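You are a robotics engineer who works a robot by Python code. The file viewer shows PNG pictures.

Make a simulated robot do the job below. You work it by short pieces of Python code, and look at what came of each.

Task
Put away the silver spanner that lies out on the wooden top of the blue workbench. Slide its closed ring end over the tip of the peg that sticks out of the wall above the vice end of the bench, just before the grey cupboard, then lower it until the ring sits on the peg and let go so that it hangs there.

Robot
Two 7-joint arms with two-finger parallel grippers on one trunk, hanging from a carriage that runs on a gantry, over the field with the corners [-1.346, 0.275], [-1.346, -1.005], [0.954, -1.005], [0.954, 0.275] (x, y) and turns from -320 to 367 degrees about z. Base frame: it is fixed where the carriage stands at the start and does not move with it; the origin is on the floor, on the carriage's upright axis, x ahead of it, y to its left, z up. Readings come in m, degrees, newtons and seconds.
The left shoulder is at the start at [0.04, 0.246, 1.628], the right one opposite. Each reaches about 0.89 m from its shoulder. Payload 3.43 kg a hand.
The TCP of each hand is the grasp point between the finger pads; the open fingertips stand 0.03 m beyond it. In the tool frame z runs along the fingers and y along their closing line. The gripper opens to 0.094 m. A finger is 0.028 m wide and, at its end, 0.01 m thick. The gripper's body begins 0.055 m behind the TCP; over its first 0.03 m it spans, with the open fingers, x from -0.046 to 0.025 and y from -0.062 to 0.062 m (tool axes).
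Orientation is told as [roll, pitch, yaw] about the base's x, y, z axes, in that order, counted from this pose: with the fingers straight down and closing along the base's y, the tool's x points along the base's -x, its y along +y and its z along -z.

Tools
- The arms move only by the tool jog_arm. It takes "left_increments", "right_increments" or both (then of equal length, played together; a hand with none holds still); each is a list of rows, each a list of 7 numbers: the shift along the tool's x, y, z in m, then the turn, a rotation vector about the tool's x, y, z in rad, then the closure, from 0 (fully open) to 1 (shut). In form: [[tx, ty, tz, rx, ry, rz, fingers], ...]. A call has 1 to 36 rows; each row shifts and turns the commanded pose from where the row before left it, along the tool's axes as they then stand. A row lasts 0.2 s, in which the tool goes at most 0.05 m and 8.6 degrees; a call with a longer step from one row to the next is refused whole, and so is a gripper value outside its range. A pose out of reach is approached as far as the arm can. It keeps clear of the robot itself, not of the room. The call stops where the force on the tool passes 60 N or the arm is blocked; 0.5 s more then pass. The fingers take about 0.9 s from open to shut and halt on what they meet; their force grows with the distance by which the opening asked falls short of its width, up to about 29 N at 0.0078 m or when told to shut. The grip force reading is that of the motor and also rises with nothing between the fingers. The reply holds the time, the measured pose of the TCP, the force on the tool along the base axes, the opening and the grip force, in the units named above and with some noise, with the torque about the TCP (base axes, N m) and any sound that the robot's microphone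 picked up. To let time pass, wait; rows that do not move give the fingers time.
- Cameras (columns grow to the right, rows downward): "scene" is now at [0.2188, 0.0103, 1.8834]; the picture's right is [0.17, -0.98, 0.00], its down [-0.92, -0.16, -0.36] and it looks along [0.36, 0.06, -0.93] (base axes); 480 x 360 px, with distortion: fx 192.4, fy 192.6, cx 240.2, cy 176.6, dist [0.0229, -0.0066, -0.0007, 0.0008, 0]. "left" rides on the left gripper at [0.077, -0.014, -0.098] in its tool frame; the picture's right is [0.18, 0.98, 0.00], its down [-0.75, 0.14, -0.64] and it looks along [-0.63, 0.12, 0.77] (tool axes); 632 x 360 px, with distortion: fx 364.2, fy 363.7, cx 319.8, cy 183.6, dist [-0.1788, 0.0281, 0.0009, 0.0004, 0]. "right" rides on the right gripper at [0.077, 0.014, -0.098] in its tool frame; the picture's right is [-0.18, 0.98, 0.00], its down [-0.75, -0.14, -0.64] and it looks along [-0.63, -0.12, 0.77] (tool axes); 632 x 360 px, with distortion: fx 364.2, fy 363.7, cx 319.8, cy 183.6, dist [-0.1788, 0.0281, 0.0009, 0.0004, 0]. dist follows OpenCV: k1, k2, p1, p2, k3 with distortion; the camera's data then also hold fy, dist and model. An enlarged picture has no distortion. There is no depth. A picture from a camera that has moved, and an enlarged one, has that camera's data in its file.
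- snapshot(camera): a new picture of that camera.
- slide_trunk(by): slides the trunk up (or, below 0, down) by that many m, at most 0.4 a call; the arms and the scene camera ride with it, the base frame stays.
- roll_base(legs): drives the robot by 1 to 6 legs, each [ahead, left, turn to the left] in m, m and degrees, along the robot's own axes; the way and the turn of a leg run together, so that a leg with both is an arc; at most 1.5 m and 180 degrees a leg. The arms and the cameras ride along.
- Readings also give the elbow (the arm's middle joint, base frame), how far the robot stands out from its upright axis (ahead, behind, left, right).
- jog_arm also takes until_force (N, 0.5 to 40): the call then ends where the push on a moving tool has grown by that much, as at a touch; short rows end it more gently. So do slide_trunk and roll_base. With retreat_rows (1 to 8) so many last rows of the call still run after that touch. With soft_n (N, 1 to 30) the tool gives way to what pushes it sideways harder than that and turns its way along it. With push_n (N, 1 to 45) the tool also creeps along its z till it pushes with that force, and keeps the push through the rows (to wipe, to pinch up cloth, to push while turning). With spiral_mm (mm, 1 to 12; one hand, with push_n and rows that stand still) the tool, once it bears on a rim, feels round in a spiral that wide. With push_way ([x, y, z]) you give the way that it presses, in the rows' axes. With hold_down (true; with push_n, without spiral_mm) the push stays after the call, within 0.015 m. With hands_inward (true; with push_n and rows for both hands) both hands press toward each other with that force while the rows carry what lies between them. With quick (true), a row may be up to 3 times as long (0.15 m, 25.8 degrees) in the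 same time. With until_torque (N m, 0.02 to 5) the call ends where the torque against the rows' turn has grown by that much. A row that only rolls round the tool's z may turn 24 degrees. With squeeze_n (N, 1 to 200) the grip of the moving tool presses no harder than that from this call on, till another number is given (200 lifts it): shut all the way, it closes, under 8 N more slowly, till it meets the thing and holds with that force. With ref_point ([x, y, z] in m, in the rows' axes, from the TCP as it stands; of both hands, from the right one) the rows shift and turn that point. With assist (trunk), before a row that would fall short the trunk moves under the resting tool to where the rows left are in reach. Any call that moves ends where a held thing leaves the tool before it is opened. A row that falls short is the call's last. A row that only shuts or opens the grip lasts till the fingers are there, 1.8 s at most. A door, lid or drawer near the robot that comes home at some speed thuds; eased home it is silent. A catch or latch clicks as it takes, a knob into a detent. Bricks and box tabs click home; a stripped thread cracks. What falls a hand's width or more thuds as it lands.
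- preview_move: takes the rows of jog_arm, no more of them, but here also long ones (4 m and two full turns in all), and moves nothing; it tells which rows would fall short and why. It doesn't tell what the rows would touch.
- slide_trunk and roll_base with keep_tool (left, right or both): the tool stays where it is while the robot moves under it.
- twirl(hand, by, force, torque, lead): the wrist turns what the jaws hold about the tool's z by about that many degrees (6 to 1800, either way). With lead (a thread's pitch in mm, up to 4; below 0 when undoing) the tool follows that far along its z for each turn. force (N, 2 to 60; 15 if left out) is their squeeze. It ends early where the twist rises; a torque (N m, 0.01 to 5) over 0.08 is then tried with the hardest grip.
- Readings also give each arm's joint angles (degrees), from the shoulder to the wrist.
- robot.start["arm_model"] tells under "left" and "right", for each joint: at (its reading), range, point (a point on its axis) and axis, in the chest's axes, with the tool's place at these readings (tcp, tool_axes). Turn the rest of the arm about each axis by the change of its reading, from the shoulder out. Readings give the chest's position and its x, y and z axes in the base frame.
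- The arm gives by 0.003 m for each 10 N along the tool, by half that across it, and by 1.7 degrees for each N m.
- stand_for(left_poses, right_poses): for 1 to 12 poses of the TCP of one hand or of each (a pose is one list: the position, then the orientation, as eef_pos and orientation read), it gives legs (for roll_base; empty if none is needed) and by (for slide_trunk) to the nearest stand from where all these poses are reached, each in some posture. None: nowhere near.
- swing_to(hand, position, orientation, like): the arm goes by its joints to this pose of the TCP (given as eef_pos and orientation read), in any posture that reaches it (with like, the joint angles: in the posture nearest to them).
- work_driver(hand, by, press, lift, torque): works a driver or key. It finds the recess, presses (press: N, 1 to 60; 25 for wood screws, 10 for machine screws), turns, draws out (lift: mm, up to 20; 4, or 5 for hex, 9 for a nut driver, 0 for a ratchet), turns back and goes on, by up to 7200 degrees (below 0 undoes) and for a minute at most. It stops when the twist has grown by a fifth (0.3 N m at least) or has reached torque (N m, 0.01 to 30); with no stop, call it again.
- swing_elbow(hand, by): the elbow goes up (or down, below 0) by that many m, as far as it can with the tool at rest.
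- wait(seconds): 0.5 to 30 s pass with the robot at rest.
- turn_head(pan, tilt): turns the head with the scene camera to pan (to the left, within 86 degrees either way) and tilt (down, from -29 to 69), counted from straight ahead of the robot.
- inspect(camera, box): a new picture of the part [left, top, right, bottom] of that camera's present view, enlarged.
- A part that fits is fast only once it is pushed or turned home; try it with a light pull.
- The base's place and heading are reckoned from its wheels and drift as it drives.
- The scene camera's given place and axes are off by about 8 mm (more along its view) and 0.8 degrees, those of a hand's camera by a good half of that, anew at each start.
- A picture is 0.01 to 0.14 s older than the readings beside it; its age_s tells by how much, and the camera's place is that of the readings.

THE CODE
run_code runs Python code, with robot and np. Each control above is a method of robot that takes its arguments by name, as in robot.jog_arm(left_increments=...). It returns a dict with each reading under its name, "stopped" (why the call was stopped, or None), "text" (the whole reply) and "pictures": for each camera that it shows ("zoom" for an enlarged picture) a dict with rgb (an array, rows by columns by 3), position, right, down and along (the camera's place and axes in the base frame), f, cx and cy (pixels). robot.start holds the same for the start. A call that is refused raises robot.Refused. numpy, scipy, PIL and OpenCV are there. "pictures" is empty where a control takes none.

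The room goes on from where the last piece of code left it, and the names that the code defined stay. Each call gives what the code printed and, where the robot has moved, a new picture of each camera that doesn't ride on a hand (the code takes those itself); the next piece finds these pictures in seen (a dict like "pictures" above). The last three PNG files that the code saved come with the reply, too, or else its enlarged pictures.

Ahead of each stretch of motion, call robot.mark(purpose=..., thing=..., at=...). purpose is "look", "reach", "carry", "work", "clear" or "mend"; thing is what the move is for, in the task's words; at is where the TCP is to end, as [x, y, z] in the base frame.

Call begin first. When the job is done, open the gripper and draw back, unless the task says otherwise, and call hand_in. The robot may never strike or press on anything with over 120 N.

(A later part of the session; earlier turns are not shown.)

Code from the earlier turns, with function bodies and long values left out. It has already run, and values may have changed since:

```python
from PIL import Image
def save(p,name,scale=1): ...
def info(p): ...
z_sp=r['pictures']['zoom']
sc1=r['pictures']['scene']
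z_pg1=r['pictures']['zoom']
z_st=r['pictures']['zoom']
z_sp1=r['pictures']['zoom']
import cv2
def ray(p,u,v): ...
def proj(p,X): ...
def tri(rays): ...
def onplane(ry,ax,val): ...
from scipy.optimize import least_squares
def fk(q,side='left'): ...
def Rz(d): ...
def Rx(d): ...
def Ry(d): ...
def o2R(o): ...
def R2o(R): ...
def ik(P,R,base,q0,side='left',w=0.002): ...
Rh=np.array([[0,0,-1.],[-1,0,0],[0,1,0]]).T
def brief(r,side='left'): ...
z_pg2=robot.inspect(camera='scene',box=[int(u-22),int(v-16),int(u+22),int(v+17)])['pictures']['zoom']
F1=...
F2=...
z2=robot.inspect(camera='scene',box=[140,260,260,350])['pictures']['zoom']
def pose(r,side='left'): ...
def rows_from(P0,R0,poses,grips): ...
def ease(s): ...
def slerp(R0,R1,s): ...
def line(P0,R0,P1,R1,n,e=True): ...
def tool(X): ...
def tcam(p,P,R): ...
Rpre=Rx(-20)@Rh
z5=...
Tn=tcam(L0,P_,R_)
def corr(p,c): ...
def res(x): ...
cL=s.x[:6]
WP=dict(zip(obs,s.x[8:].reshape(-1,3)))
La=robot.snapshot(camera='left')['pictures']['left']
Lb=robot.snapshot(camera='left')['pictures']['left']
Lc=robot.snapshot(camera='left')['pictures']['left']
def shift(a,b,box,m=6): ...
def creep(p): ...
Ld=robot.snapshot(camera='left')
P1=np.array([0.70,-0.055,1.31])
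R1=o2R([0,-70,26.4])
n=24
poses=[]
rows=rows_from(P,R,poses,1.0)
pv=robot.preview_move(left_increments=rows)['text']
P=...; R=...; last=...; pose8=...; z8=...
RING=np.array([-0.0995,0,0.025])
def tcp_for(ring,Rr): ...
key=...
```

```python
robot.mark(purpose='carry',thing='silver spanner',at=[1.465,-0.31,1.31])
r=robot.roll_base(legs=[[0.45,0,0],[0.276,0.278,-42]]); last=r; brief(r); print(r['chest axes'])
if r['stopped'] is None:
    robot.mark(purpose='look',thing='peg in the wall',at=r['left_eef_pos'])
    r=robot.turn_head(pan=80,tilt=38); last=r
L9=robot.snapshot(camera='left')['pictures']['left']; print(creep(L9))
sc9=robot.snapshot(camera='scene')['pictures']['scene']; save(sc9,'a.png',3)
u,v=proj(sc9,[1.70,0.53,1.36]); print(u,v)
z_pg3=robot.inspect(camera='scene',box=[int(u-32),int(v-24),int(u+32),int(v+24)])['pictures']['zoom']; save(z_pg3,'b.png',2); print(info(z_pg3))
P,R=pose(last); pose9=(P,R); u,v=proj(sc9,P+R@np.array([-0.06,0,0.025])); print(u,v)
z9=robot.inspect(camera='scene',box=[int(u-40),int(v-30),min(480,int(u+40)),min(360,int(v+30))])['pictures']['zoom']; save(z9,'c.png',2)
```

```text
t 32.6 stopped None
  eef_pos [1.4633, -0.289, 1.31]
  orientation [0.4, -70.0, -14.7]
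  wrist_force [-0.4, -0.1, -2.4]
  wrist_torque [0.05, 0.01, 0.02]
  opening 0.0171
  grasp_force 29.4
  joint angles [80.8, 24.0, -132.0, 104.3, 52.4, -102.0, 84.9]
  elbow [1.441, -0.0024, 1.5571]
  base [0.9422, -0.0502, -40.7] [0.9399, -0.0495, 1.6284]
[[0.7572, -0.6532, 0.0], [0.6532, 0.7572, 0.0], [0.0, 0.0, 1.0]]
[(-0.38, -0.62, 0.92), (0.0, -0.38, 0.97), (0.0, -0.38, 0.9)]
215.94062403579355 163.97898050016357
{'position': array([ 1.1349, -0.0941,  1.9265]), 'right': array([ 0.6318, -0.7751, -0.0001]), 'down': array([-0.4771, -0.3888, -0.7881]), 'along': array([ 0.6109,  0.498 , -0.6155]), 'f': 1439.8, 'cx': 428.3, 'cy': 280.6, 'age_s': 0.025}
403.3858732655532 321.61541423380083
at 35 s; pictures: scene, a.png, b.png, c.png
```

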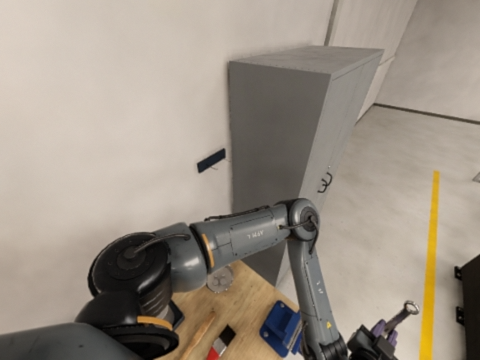

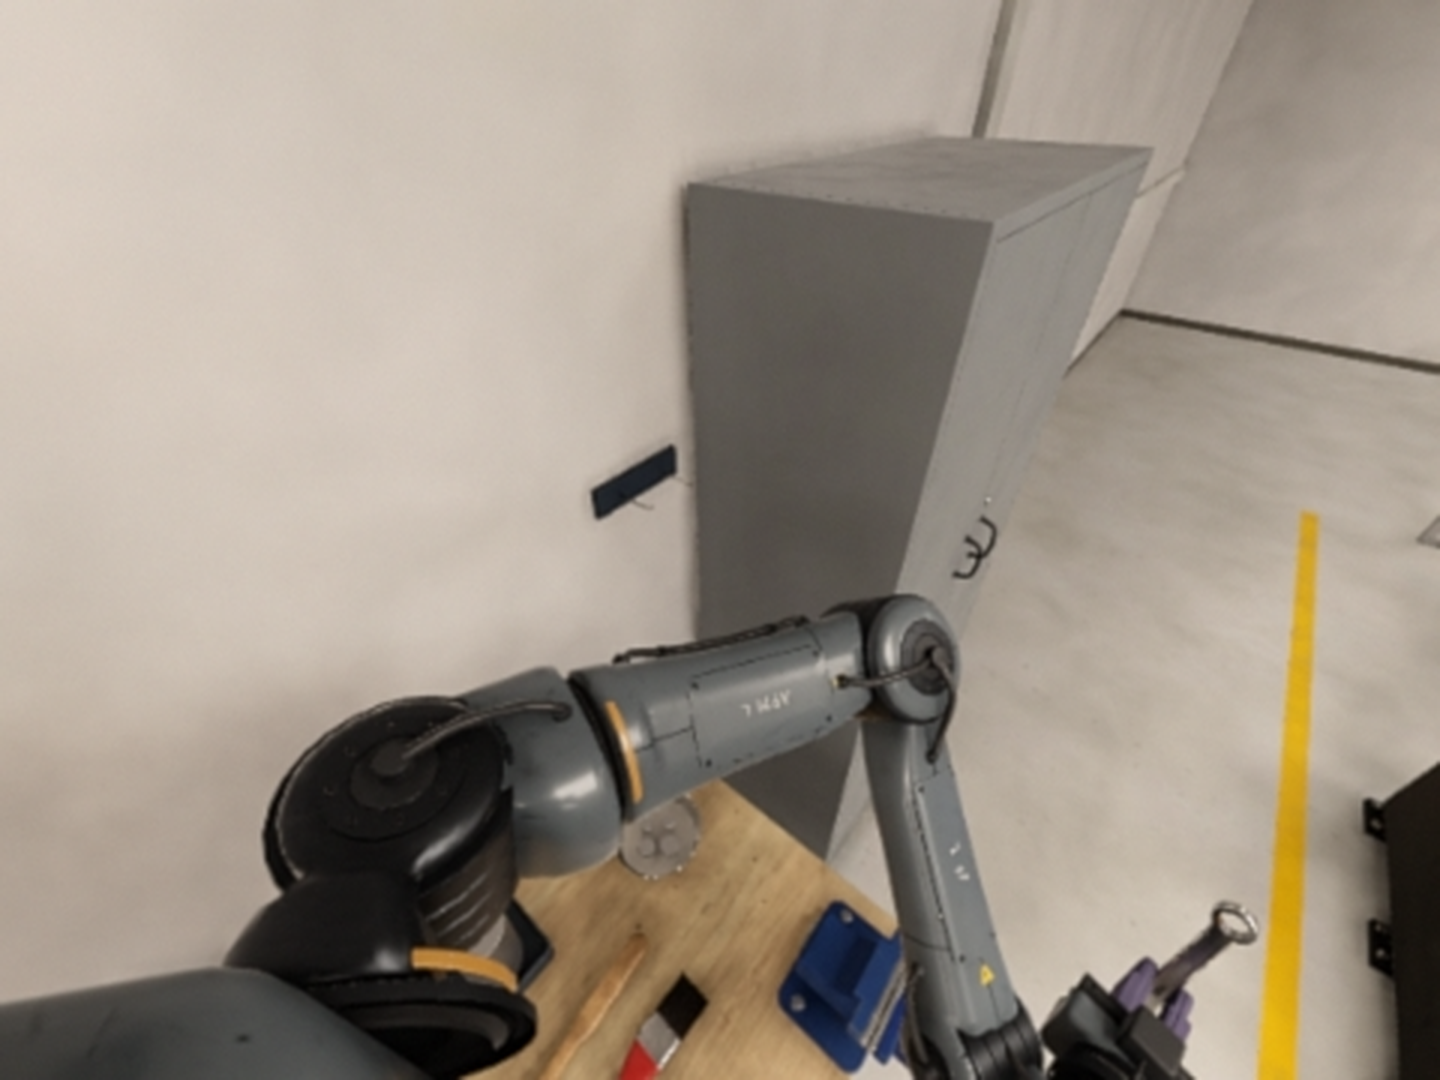

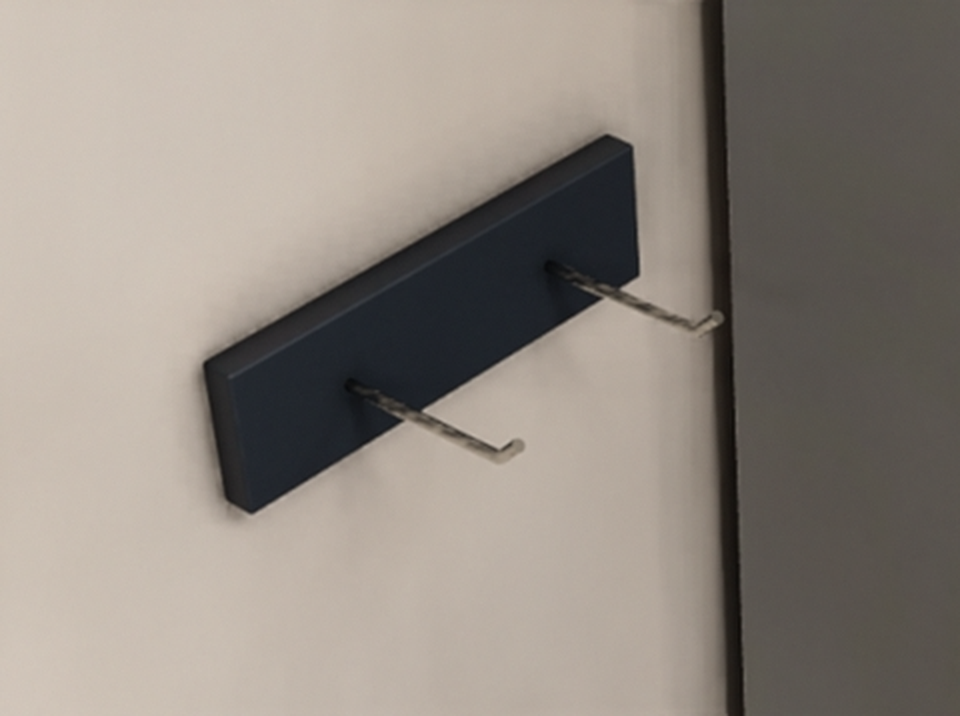

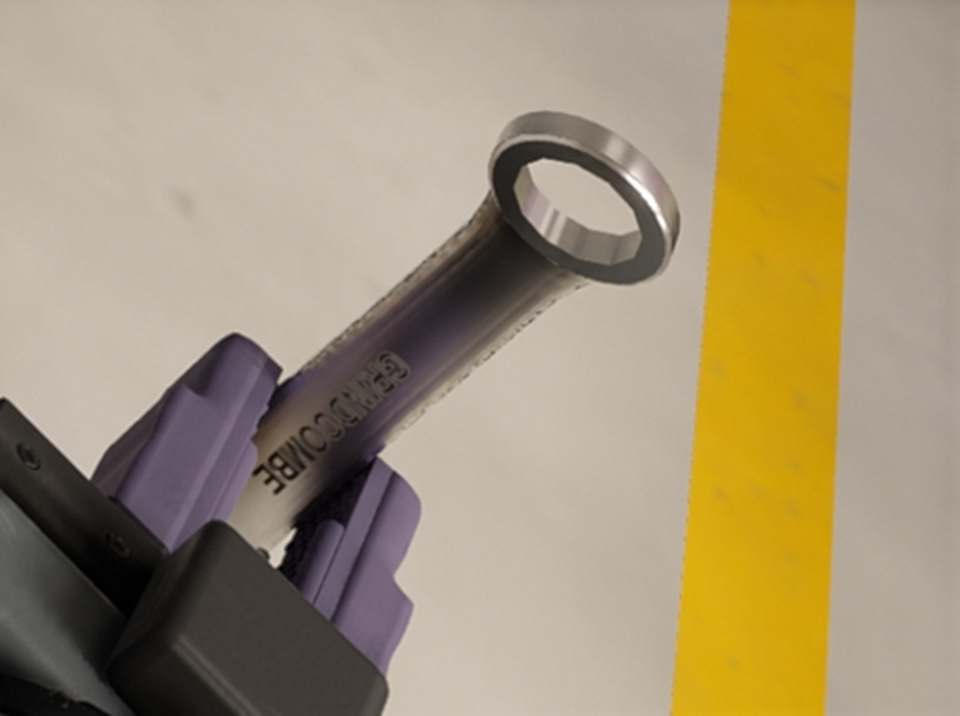

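```python
F3=dict(root1=(352,385),bend1=(501,457),tip1=(518,445),root2=(552,267),bend2=(698,330),tip2=(716,317),c_nt=(230,376),c_nb=(252,513),c_ft=(633,146),c_fb=(639,275))
RF=np.array([-0.0995,0,0.020]) # ring's near face
sob=[(z_st,730,268,WP['kA'],0),(z_st,669,291,WP['kB'],0),(z_st,773,349,WP['kD'],0),(z_st,646,174,WP['kE'],0),(z_st,632,386,WP['pft'],0),(z_sp1,371,246,WP['kC'],0),(z_sp1,113,680,WP['pnt'],0),
(z_sp,147*2,234*2,WP['pnt'],0),(z_sp,178*2,47*2,WP['pft'],0),(z2,814,195,WP['kE'],1),(z5,624,188,WP['kA'],1),(z5,499,234,WP['kB'],1),
(z8,426,216,pose8[0]+pose8[1]@RF,1),(z9,577,210,pose9[0]+pose9[1]@RF,1),(z8,644,484,pose8[0]+pose8[1]@np.array([0.0055,0,0.0225]),1),(z9,272,476,pose9[0]+pose9[1]@np.array([0.0055,0,0.0225]),1)]
names=list(F1)
def res2(x):
    c=x[:6]; out=[c[:3]/0.01,c[3:]/0.014,x[6:8]/0.01,[x[8]/0.5]]
    for p,u,v,X,g in sob:
        out.append((proj(corr(p,c),X+(np.array([-0.0007,0.0017,0]) if g==0 else 0))-[u/2,v/2])/p['f']/0.003)
    for i,k in enumerate(names):
        X=x[9+3*i:12+3*i]
        Xo=Rz(x[8])@(X-[0.94,-0.05,0])+[0.94+x[6],-0.05+x[7],0]
        for p,F,XX in ((z_pg1,F1,Xo),(z_pg2,F2,Xo),(z_pg3,F3,X)):
            out.append((proj(corr(p,c),XX)-np.array(F[k])/2)/p['f']/0.002)
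    return np.concatenate(out)
X0=[tri([ray(p,F[k][0]/2,F[k][1]/2) for p,F in ((z_pg1,F1),(z_pg2,F2),(z_pg3,F3))])[0] for k in names]
s=least_squares(res2,np.r_[np.zeros(9),np.ravel(X0)]); cS=s.x[:6]; print(s.x[:9],np.sqrt(np.mean(s.fun**2))); print(s.fun[9:9+2*len(sob)].round(1))
PG=dict(zip(names,s.x[9:].reshape(-1,3)))
for k in PG: print(k,PG[k])
print('cupboard',tri([ray(corr(sc1,cS),995/3,190/3),ray(corr(sc9,cS),992/3,224/3)]),tri([ray(corr(sc1,cS),805/3,184/3),ray(corr(sc9,cS),690/3,184/3)]))
```

```text
[-0.0026  0.0005 -0.0098 -0.0105 -0.0058 -0.0032 -0.0018 -0.0009  0.0106] 0.2678287220998662
[-0.3  0.1 -0.1  0.2  0.   0.2  0.1  0.4 -0.7 -0.1 -0.4  0.4 -0.6 -1.
 -0.1 -0.6 -0.4  0.2  0.6  0.7  0.3  0.2  0.7  0.1 -0.1  0.   0.6 -0.1
  0.  -0.1 -0.1 -0. ]
root1 [1.6546 0.5698 1.3477]
bend1 [1.6562 0.4977 1.3501]
tip1 [1.6564 0.4886 1.3589]
root2 [1.7553 0.5702 1.347 ]
bend2 [1.7557 0.4973 1.35  ]
tip2 [1.7551 0.4875 1.36  ]
c_nt [1.6056 0.5721 1.3776]
c_nb [1.6059 0.5731 1.3186]
c_ft [1.8045 0.5731 1.3757]
c_fb [1.8038 0.5729 1.318 ]
cupboard (array([1.8775, 0.1294, 1.7909]), [0.0006, 0.0006]) (array([1.8695, 0.5757, 1.7911]), [0.0021, 0.0021])
at 35 s; pictures: none, as the robot has not moved
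```

```python
P,R=pose(last)
Rpre=o2R([0,-70,90]); P2=tcp_for([1.679,0.43,1.378],Rpre); print(P2)
S=np.array([1.13,0.11]); W0=P-R[:,2]*0.19; W1=P2-Rpre[:,2]*0.19
def pol(W): d=W[:2]-S; return np.array([np.hypot(*d),np.arctan2(d[1],d[0]),W[2]])
n=30; poses=[]
for i in range(1,n+1):
    s=ease(i/n); a=pol(W0)+(pol(W1)-pol(W0))*s; Rr=slerp(R,Rpre,s)
    poses.append((np.array([S[0]+a[0]*np.cos(a[1]),S[1]+a[0]*np.sin(a[1]),a[2]])+Rr[:,2]*0.19,Rr))
rows=rows_from(P,R,poses,1.0)
print(np.max([np.linalg.norm(x[:3]) for x in rows]),np.degrees(np.max([np.linalg.norm(x[3:6]) for x in rows])),max((p+Rr@RING)[0] for p,Rr in poses))
q=np.array(last['left_joint angles'])
for p,Rr in poses[2::3]:
    q,e,pts=ik(p,Rr,[0.94,-0.05,-40.8],q); print(p,np.round(q),round(e,4),pts[3])
extra=[(tcp_for([1.656,0.488,1.358],Rpre),Rpre),(tcp_for([1.656,0.505,1.35],o2R([0,-80,90])),o2R([0,-80,90])),(tcp_for([1.656,0.535,1.341],Rh),Rh),(tcp_for([1.656,0.47,1.341],Rh),Rh)]
print(robot.preview_move(left_increments=rows_from(P,R,poses+extra,1.0))['text'])
```

```text
[1.679  0.3725 1.2931]
0.039570080271604614 5.45242343288456 1.745356606611186
[ 1.4786 -0.2798  1.3096] [  69.   35. -105.  107.   -5.  -99.  119.] 0.0 [1.4473 0.0589 1.5132]
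[ 1.5197 -0.2495  1.3084] [  66.   38. -101.  104.   -2. -100.  117.] 0.0 [1.4485 0.0829 1.5085]
[ 1.5778 -0.1939  1.3066] [  62.   44.  -95.  101.    3. -101.  112.] 0.0 [1.4471 0.1186 1.5019]
[ 1.6385 -0.111   1.3042] [  56.   50.  -87.   96.    9. -102.  107.] 0.0 [1.4401 0.1606 1.4946]
[ 1.6864 -0.0057  1.3016] [  47.   56.  -75.   90.   15. -104.  103.] 0.0 [1.4267 0.2029 1.4872]
[1.7115 0.1088 1.299 ] [  35.   60.  -59.   83.   19. -105.   99.] 0.0 [1.4082 0.2407 1.4797]
[1.7132 0.216  1.2966] [  23.   62.  -42.   77.   21. -106.   97.] 0.0 [1.3884 0.2706 1.4734]
[1.7002 0.3009 1.2947] [  13.   63.  -28.   71.   22. -107.   96.] 0.0 [1.3717 0.291  1.4691]
[1.6853 0.3543 1.2935] [   7.   63.  -20.   67.   24. -107.   95.] 0.0 [1.3612 0.3023 1.4668]
[1.679  0.3725 1.2931] [   5.   62.  -17.   66.   24. -107.   94.] 0.0 [1.3577 0.3058 1.4661]
every row is in reach
at 35 s; pictures: scene
```

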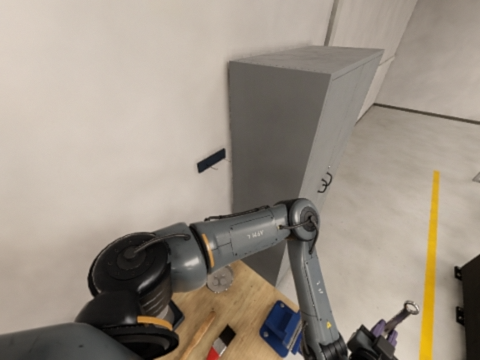

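```python
robot.mark(purpose='carry',thing='silver spanner',at=[float(x) for x in P2])
r=robot.jog_arm(left_increments=rows); last=r; brief(r)
P,R=pose(last); pose10=(P,R)
L10=robot.snapshot(camera='left')['pictures']['left']; print(creep(L10))
def mark_img(p,c,pts,name,sc=2):
    im=cv2.resize(np.asarray(p['rgb']).astype('uint8'),None,fx=sc,fy=sc,interpolation=cv2.INTER_CUBIC)
    for X in pts:
        u,v=(proj(corr(p,c),X)+0.5)*sc-0.5; print(np.round([u,v]),end=' ')
        if abs(u)<5000 and abs(v)<5000: cv2.circle(im,(int(round(u)),int(round(v))),2,(255,0,0),-1)
    print(); Image.fromarray(im).save(name)
mark_img(L10,cL,PG.values(),'a.png')
sc=robot.snapshot(camera='scene')['pictures']['scene']; u,v=proj(sc,[1.68,0.49,1.355])
z10=robot.inspect(camera='scene',box=[int(u-32),int(v-24),int(u+32),int(v+24)])['pictures']['zoom']
mark_img(z10,cS,[*PG.values(),P+R@RF],'b.png')
```

```text
t 41.0 stopped None
  eef_pos [1.6794, 0.3742, 1.2938]
  orientation [-0.9, -70.1, 90.7]
  wrist_force [-0.8, 0.8, -1.3]
  wrist_torque [-0.04, 0.01, 0.02]
  opening 0.0171
  grasp_force 29.0
  joint angles [23.1, 61.2, -48.2, 51.4, 71.2, -110.6, 56.4]
  elbow [1.3865, 0.2684, 1.4652]
  base [0.9425, -0.0509, -40.7] [0.9404, -0.0495, 1.6286]
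[(-0.62, -0.62, 0.72), (-0.12, -0.38, 0.69), (0.12, -0.38, 0.88)]
[642. 342.] [652. 411.] [649. 445.] [411. 305.] [361. 369.] [353. 408.] [734. 417.] [762. 294.] [300. 349.] [307. 221.] 
[308. 298.] [456. 368.] [474. 357.] [507. 179.] [653. 242.] [671. 229.] [185. 287.] [207. 425.] [588.  58.] [594. 187.] [653. 343.]
at 41 s; pictures: scene, a.png, b.png
```

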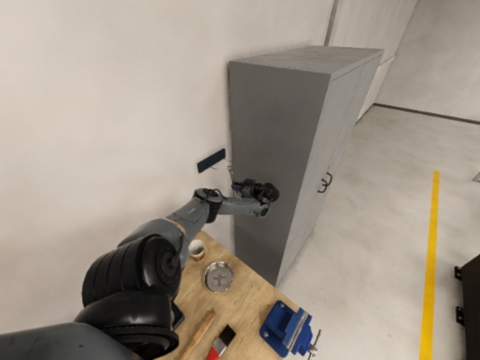

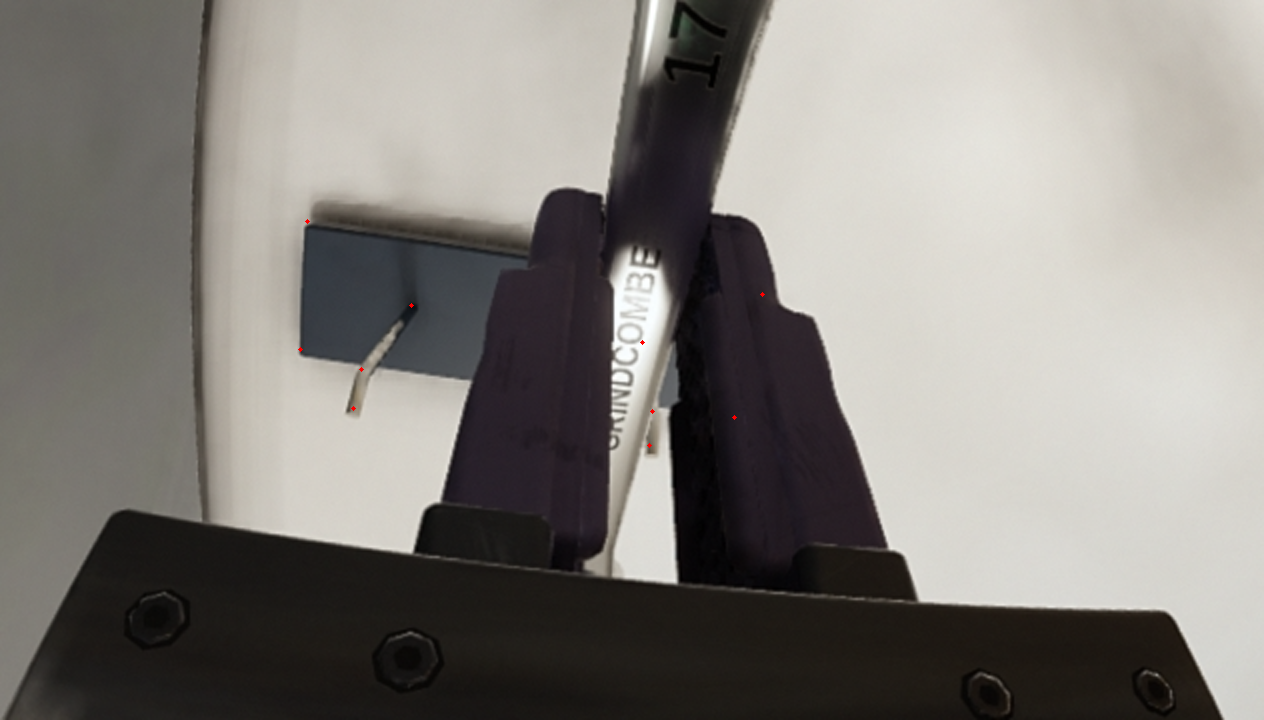

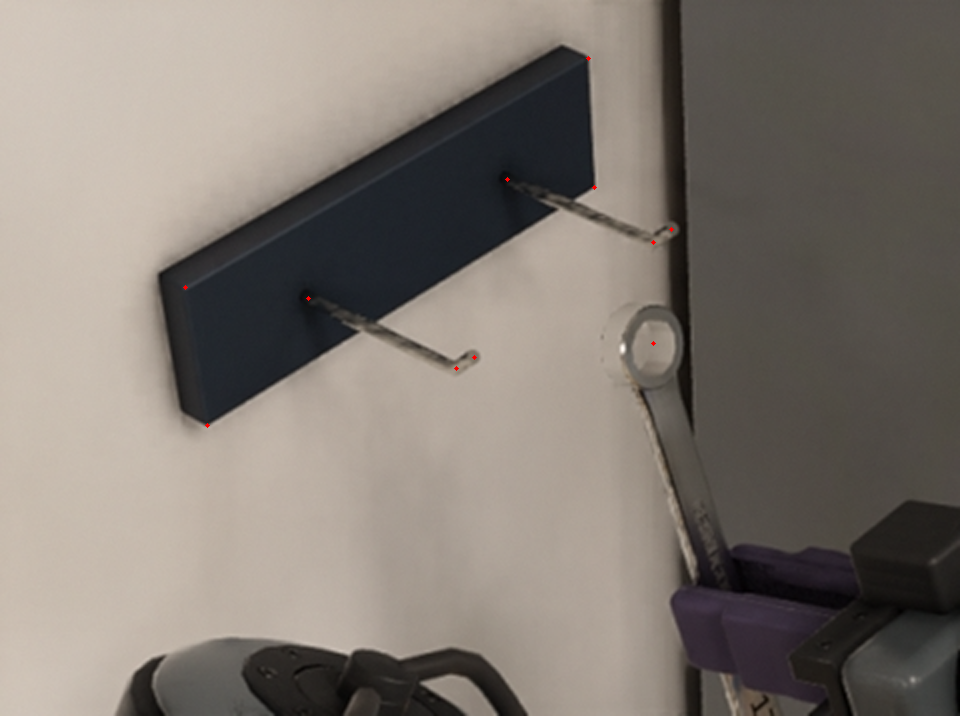

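```python
zl10=robot.inspect(camera='left',box=[140,105,360,240])['pictures']['zoom']; mark_img(zl10,cL,PG.values(),'a.png')
u,v=proj(sc,[1.668,0.475,1.375])
z10b=robot.inspect(camera='scene',box=[int(u-16),int(v-12),int(u+16),int(v+12)])['pictures']['zoom']
mark_img(z10b,cS,[PG['root1'],PG['bend1'],PG['tip1'],P+R@RF],'b.png')
```

```text
[1013.  353.] [1037.  526.] [1029.  612.] [423. 257.] [290. 421.] [268. 521.] [1244.  542.] [1315.  232.] [120. 369.] [132.  32.] 
[109. 267.] [403. 406.] [438. 384.] [796. 356.]
at 41 s; pictures: a.png, b.png
```

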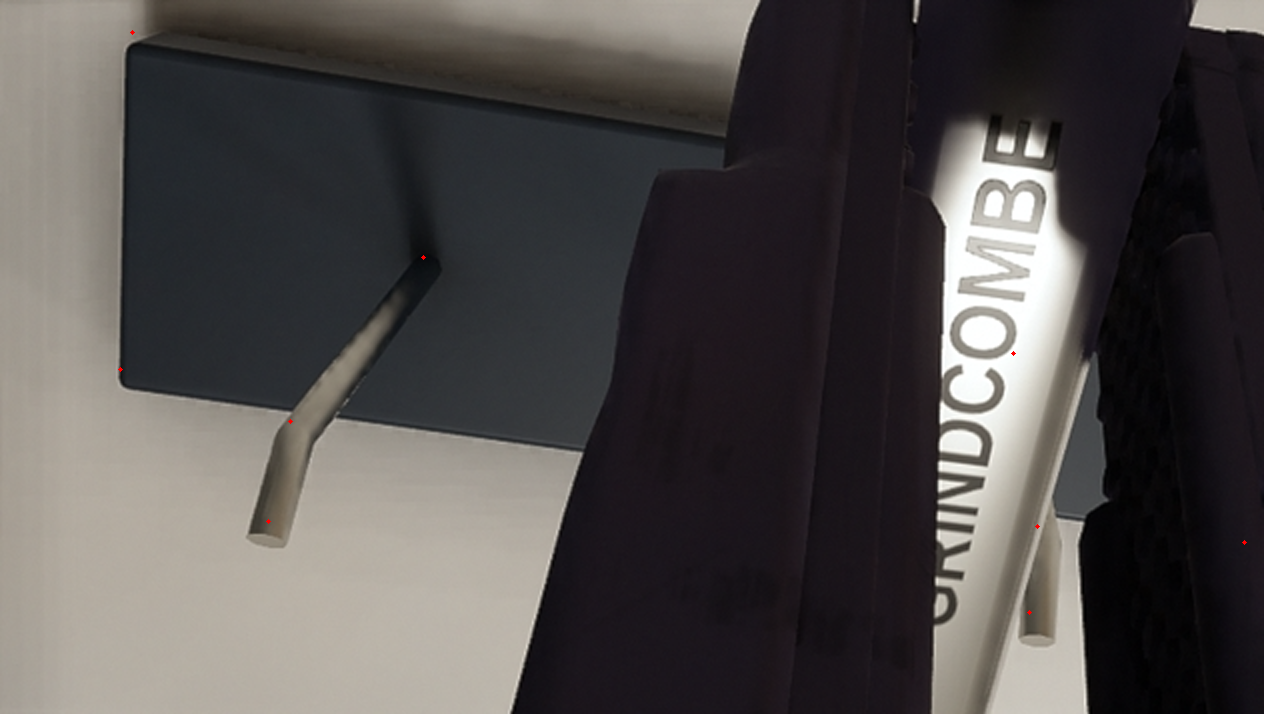

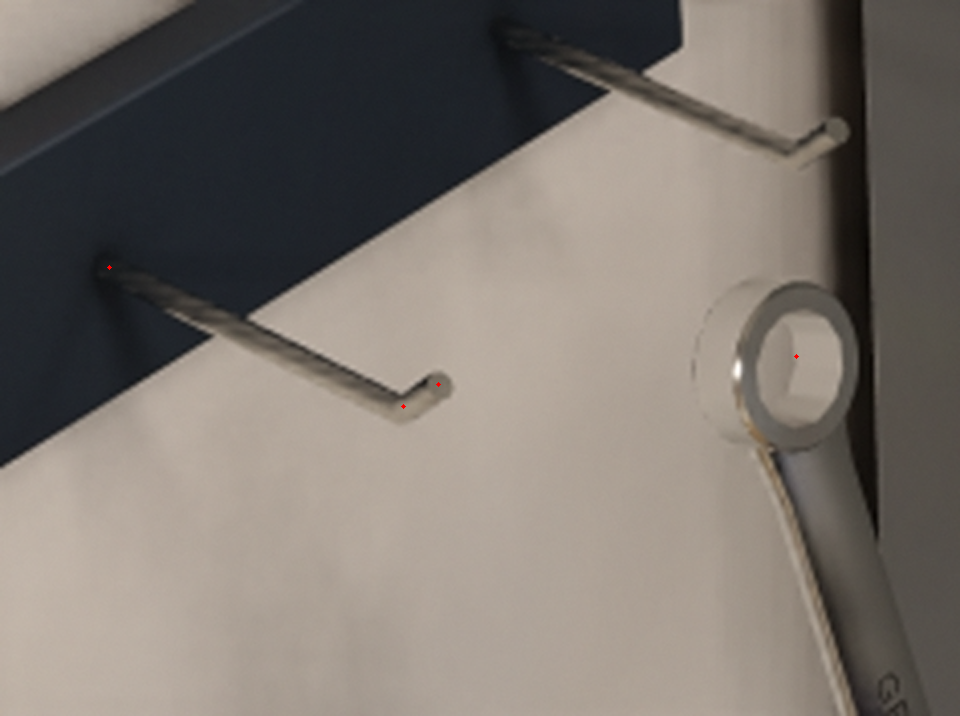

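```python
ZS=corr(z10b,cS); ZL=corr(zl10,cL)
for du,dv in ((0,0),(-3,-11)):
  G={}
  for k,a,b in (('tip1',(439,385),(1037,640)),('bend1',(403,405),(1046,537)),('tip2',(837,131),(267,541)),('bend2',(796,154),(294,433)),('root2',(507,30),(427,263))):
    G[k],e=tri([ray(ZS,(a[0]+du)/2-.25,(a[1]+dv)/2-.25),ray(ZL,b[0]/2-.25,b[1]/2-.25)]); print(k,G[k],e)
print('ring face now',P+R@RF)
# spanner line in the tool frame
T=corr(Tn,cL)
for n_,(u,v,z) in dict(E=(644,258,.0228),one=(690,72,.0228),neck=(612,575,.0235),l=(638,0,.024),r=(774,0,.024),r2=(628,485,.024)).items(): print(n_,onplane(ray(T,u/2-.25,v/2-.25),2,z))
print('peg dia',38/2/zl10['f']*((G['tip1']-ZL['position'])@ZL['along']))
```

```text
tip1 [1.6547 0.4861 1.3613] [0.0005, 0.0005]
bend1 [1.655  0.4967 1.3513] [0.0002, 0.0002]
tip2 [1.754  0.4851 1.3614] [0.0004, 0.0004]
bend2 [1.7547 0.4964 1.3511] [0.0001, 0.0001]
root2 [1.7545 0.5694 1.3477] [0.0001, 0.0001]
tip1 [1.6549 0.4874 1.3623] [0.0001, 0.0001]
bend1 [1.6552 0.4981 1.3522] [0.0008, 0.0008]
tip2 [1.7548 0.4868 1.3624] [0.0001, 0.0001]
bend2 [1.7555 0.4981 1.3521] [0.0002, 0.0002]
root2 [1.7553 0.5713 1.3486] [0.0005, 0.0005]
ring face now [1.6791 0.4269 1.3806]
E [ 0.0065 -0.001   0.0228]
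one [ 0.0396 -0.0005  0.0228]
neck [-0.0878  0.009   0.0235]
l [ 0.0483 -0.0101  0.024 ]
r [0.0523 0.0092 0.024 ]
r2 [-0.053   0.0069  0.024 ]
peg dia 0.005107642496394114
at 41 s; pictures: none, as the robot has not moved
```

```python
RING=np.array([-0.0995,-0.0007,0.025])
P,R=pose(last)
PA=tcp_for([1.655,0.476,1.3695],Rpre)
robot.mark(purpose='carry',thing='silver spanner',at=[float(x) for x in PA])
r=robot.jog_arm(left_increments=rows_from(P,R,line(P,R,PA,Rpre,7),1.0)); last=r; brief(r)
def look(name='b.png',c=[1.655,0.50,1.355]):
    P,R=pose(last); print('ring',P+R@RING)
    u,v=proj(sc,c)
    z=robot.inspect(camera='scene',box=[int(u-14),int(v-10),int(u+14),int(v+11)])['pictures']['zoom']
    mark_img(z,cS,[G['bend1'],G['tip1'],P+R@(RING-[0,0,0.005])],name)
    Lx=robot.snapshot(camera='left')['pictures']['left']; print(creep(Lx))
    mark_img(Lx,cL,[G['root2'],G['bend2'],G['tip2']],'a.png')
    return z,Lx
z11,L11=look()
```

```text
t 43.4 stopped None
  eef_pos [1.6535, 0.4195, 1.2832]
  orientation [0.4, -69.7, 89.3]
  wrist_force [0.1, -0.1, -0.7]
  wrist_torque [-0.07, 0.0, -0.03]
  opening 0.0171
  grasp_force 28.8
  joint angles [7.8, 62.3, -31.3, 56.4, 70.3, -105.7, 56.5]
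  elbow [1.3598, 0.2984, 1.4626]
  base [0.9425, -0.0509, -40.7] [0.9404, -0.0495, 1.6285]
ring [1.6547 0.4775 1.3678]
[580. 320.] [621. 296.] [683. 294.] 
[(-0.62, -0.75, 0.7), (-0.12, -0.5, 0.81), (0.12, -0.38, 0.92)]
[323. 361.] [240. 455.] [227. 506.]
at 43 s; pictures: scene, b.png, a.png
```

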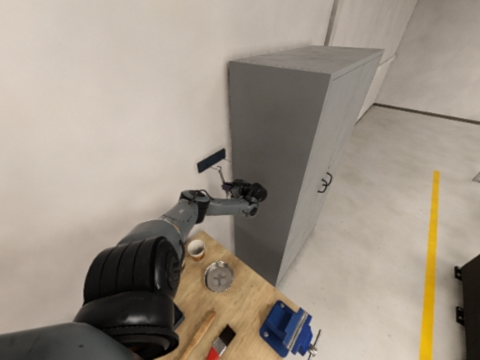

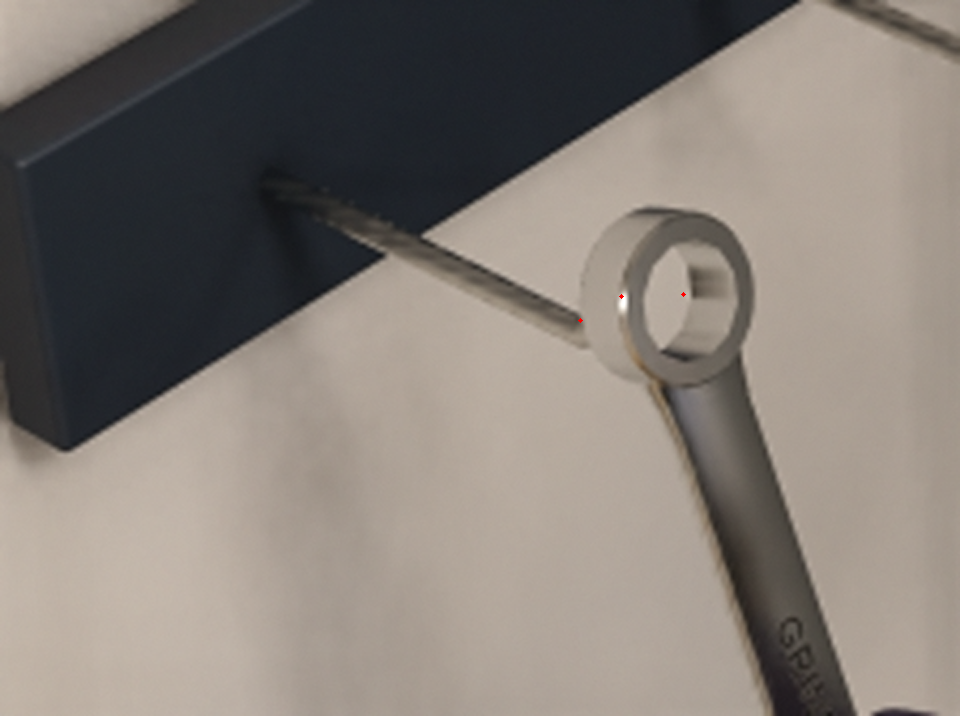

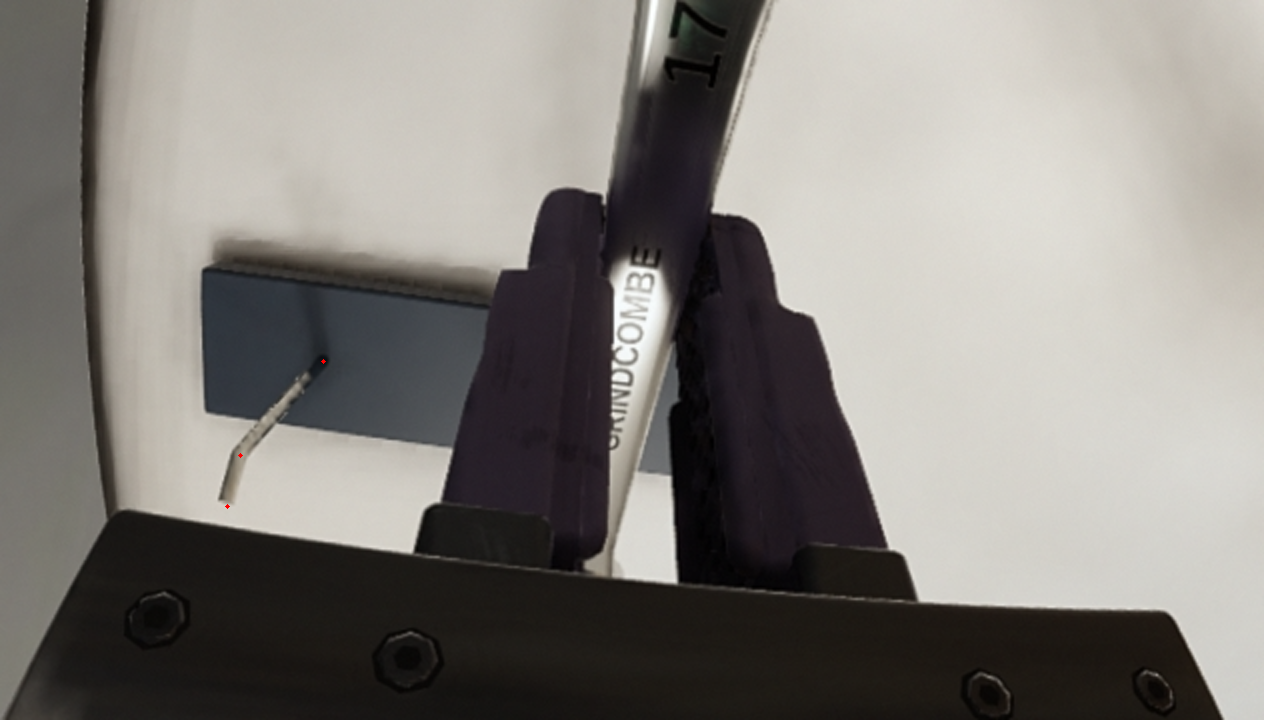

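```python
P,R=pose(last)
PB=tcp_for([1.655,0.4955,1.354],R)
robot.mark(purpose='carry',thing='silver spanner',at=[float(x) for x in PB])
r=robot.jog_arm(left_increments=rows_from(P,R,line(P,R,PB,R,8,e=False),1.0),until_force=2.5); last=r; brief(r)
z12,L12=look()
```

```text
t 45.3 stopped None
  eef_pos [1.6535, 0.436, 1.271]
  orientation [0.4, -69.7, 89.3]
  wrist_force [0.2, 0.4, -2.3]
  wrist_torque [-0.03, 0.04, 0.01]
  opening 0.0171
  grasp_force 28.3
  joint angles [6.3, 58.3, -23.8, 52.2, 69.3, -98.2, 54.6]
  elbow [1.3529, 0.29, 1.4419]
  base [0.9425, -0.0509, -40.7] [0.9404, -0.0495, 1.6285]
ring [1.6547 0.494  1.3556]
[579. 320.] [620. 295.] [613. 316.] 
[(-0.62, -0.75, 0.7), (-0.12, -0.5, 0.82), (0.12, -0.38, 0.92)]
[304. 410.] [213. 524.] [200. 579.]
at 45 s; pictures: scene, b.png, a.png
```

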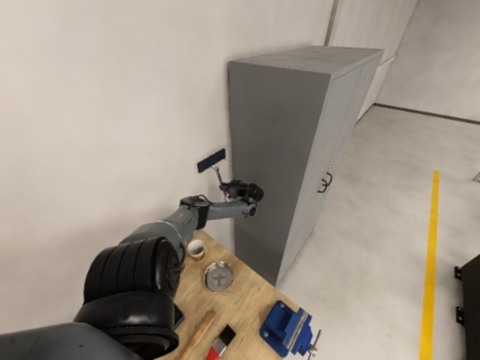

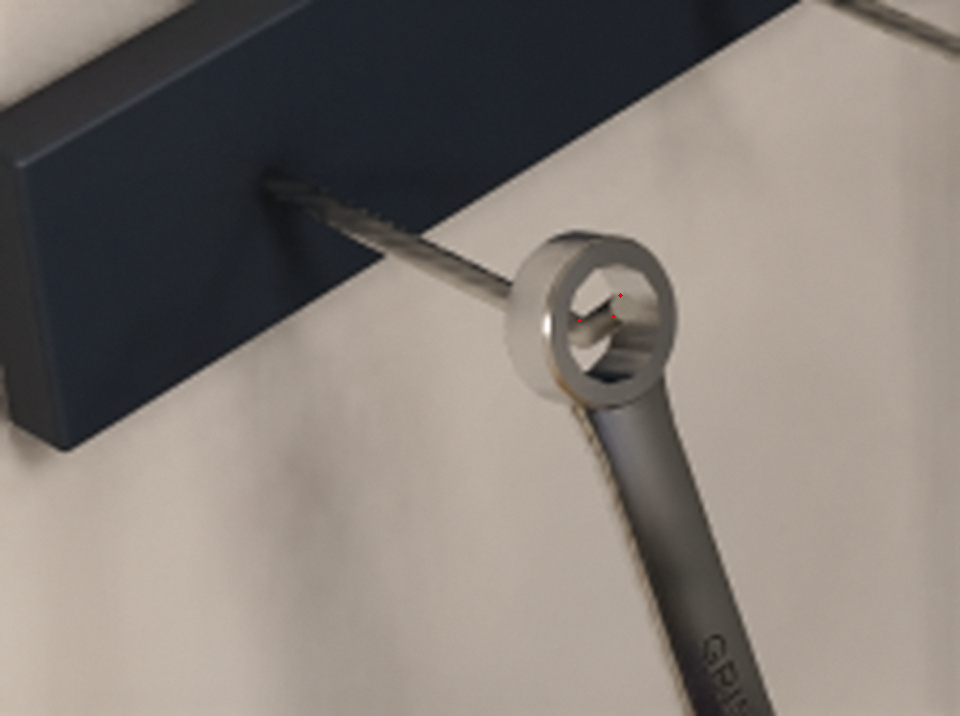

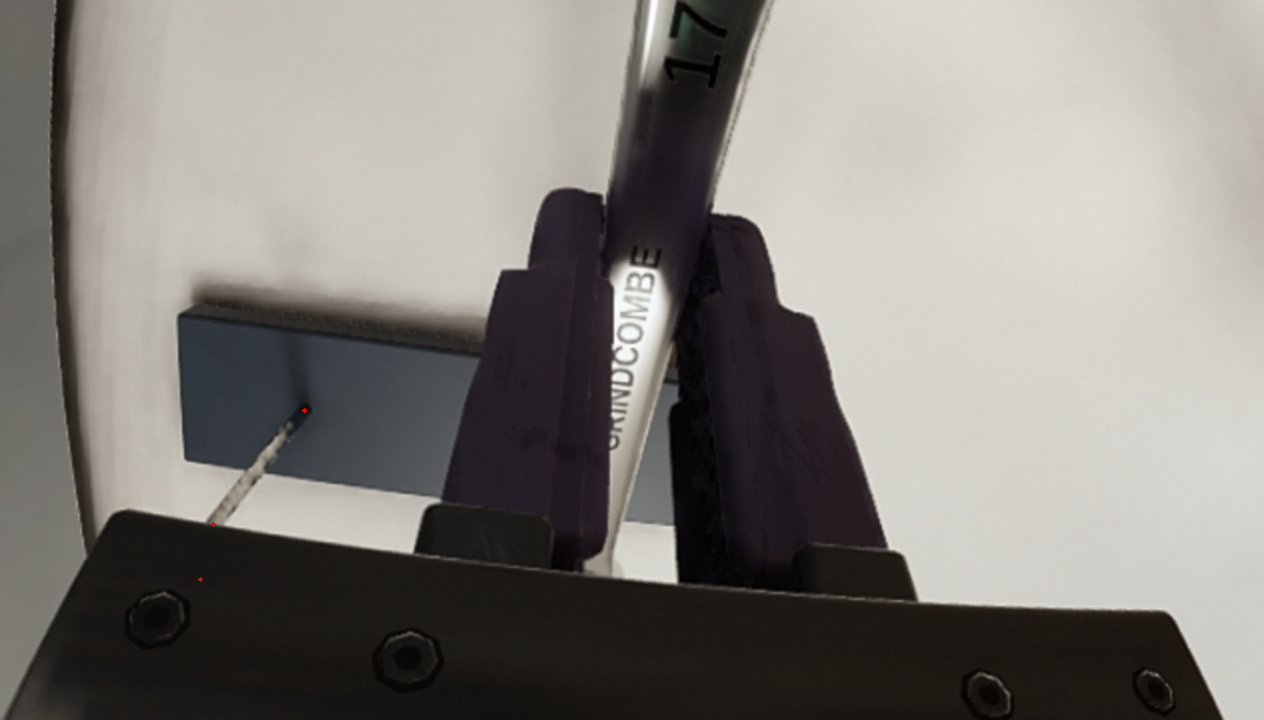

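```python
P,R=pose(last); r0=P+R@RING
a=np.array([1.655,0.502,1.3512]); b=np.array([1.655,0.534,1.3492])
poses=[(tcp_for(r0+(a-r0)*s,R),R) for s in (1/3,2/3,1)]
n=16
for i in range(1,n+1):
    Rr=slerp(R,Rh,ease(i/n)); poses.append((tcp_for(a+(b-a)*np.sin(np.pi/2*i/n),Rr),Rr))
rows=rows_from(P,R,poses,1.0)
pv=robot.preview_move(left_increments=rows+[[0.009,0,0,0,0,0,1.0]])['text']; print(pv)
if 'every row is in reach' in pv:
    robot.mark(purpose='carry',thing='silver spanner',at=[float(x) for x in poses[-1][0]])
    r=robot.jog_arm(left_increments=rows,until_force=2.5); last=r; brief(r)
    z13,L13=look(c=[1.655,0.52,1.35])
    print(pose(last)[1])
```

```text
every row is in reach
t 49.7 stopped None
  eef_pos [1.6521, 0.5076, 1.2482]
  orientation [174.1, -89.5, -83.6]
  wrist_force [-0.1, 0.4, -1.1]
  wrist_torque [-0.01, 0.0, 0.01]
  opening 0.0171
  grasp_force 28.7
  joint angles [20.6, 49.4, -38.1, 16.4, 45.9, -78.1, 83.1]
  elbow [1.3727, 0.2283, 1.4194]
  base [0.9425, -0.0509, -40.7] [0.9404, -0.0495, 1.6285]
ring [1.6527 0.5317 1.3479]
[642. 320.] [682. 295.] [510. 282.] 
[(-0.38, -0.75, 0.87), (-0.12, -0.5, 0.81), (0.5, -0.5, 0.2)]
[253. 442.] [157. 665.] [156. 726.] 
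[[-0.001  -1.     -0.0087]
 [ 0.0087 -0.0087  0.9999]
 [-1.      0.0009  0.0087]]
at 50 s; pictures: scene, b.png, a.png
```

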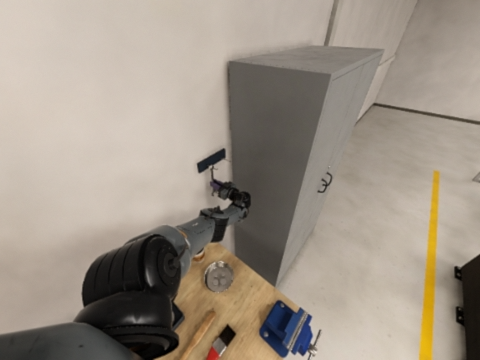

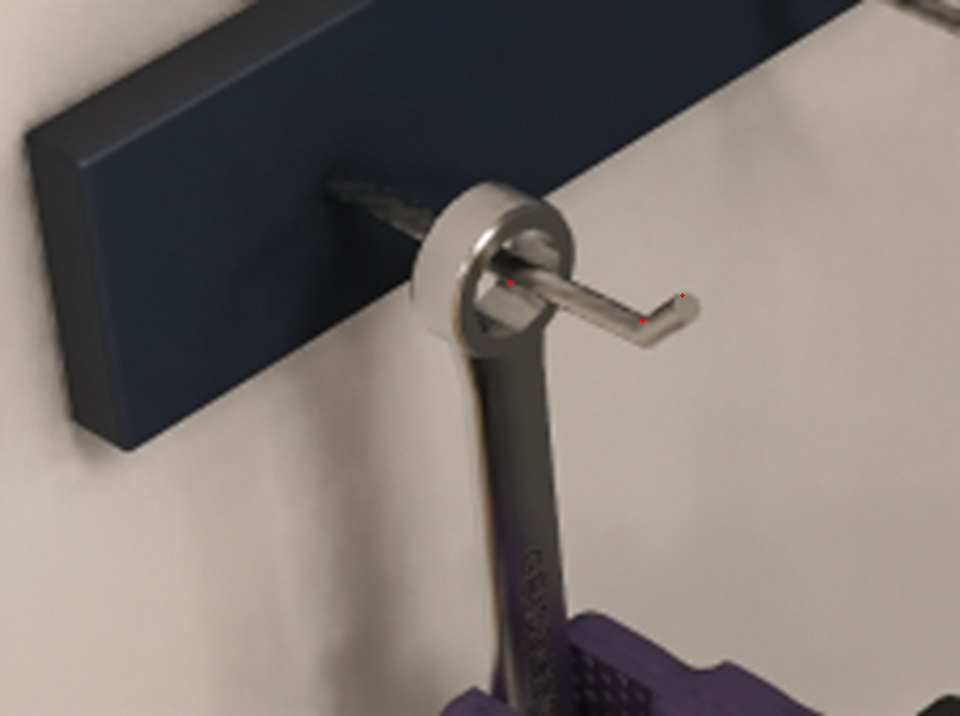

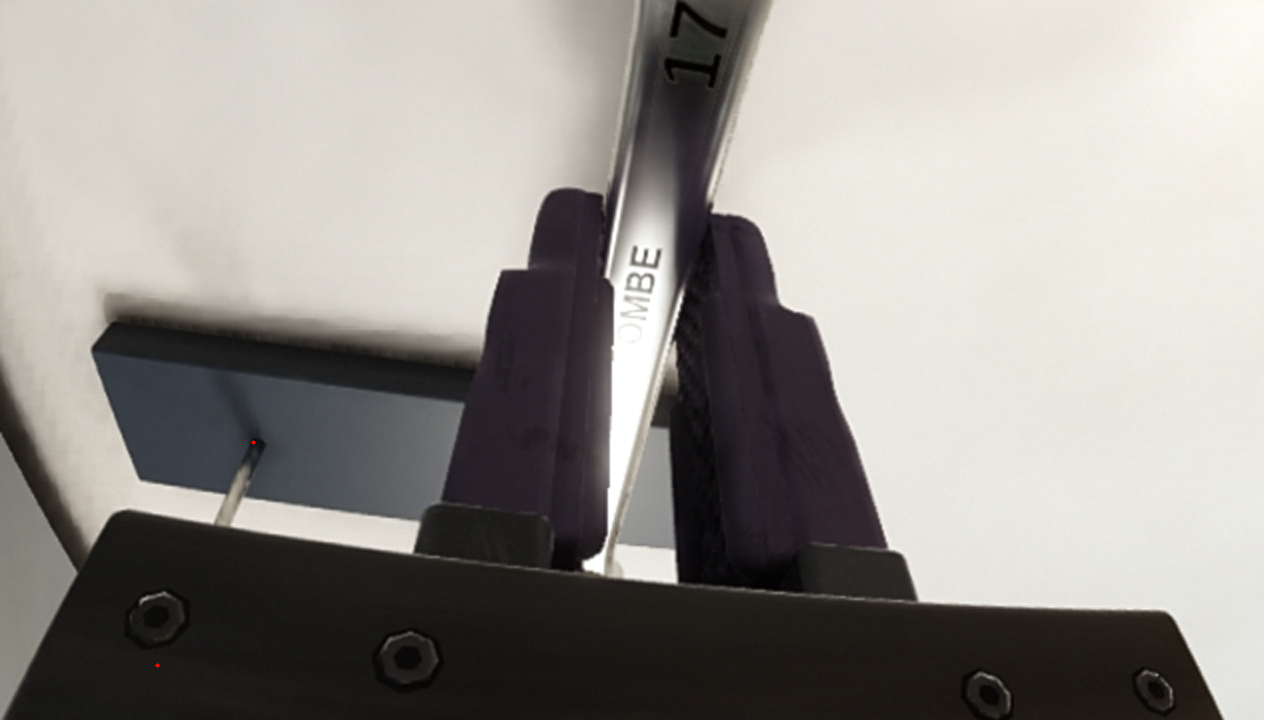

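```python
P,R=pose(last)
PD=P+np.array([0.0008,0,-0.009])
robot.mark(purpose='carry',thing='silver spanner',at=[float(x) for x in P+[0,0,-0.006]])
r=robot.jog_arm(left_increments=rows_from(P,R,line(P,R,PD,R,11,e=False),1.0),until_force=1.6); last=r; brief(r)
r=robot.wait(seconds=0.8); last=r; brief(r)
z14,L14=look(c=[1.655,0.52,1.35])
```

```text
t 51.7 stopped stopped in row 7 (left hand): the force on the tool changed by as much as was asked; the commanded pose now lies on the row's line, as far along as the tool got
  eef_pos [1.6551, 0.5095, 1.2449]
  orientation [159.8, -89.7, -69.5]
  wrist_force [-0.2, -0.2, -2.3]
  wrist_torque [-0.06, 0.03, 0.01]
  opening 0.0171
  grasp_force 29.0
  joint angles [21.3, 49.1, -38.6, 15.2, 43.1, -77.6, 85.8]
  elbow [1.3728, 0.2248, 1.4193]
  base [0.9425, -0.0509, -40.7] [0.9404, -0.0495, 1.6285]
t 52.5 stopped None
  eef_pos [1.6532, 0.5105, 1.2455]
  orientation [167.4, -89.7, -76.9]
  wrist_force [0.0, 0.2, -2.1]
  wrist_torque [-0.02, 0.03, 0.0]
  opening 0.0171
  grasp_force 29.1
  joint angles [21.0, 49.1, -38.4, 15.3, 43.7, -77.5, 85.3]
  elbow [1.3721, 0.2244, 1.4166]
  base [0.9425, -0.0509, -40.7] [0.9404, -0.0495, 1.6285]
ring [1.6538 0.535  1.3451]
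[642. 320.] [682. 296.] [502. 286.] 
[(-0.5, -0.75, 0.86), (-0.12, -0.5, 0.83), (0.5, -0.38, 0.41)]
[259. 456.] [166. 680.] [166. 739.]
at 52 s; pictures: scene, b.png, a.png
```

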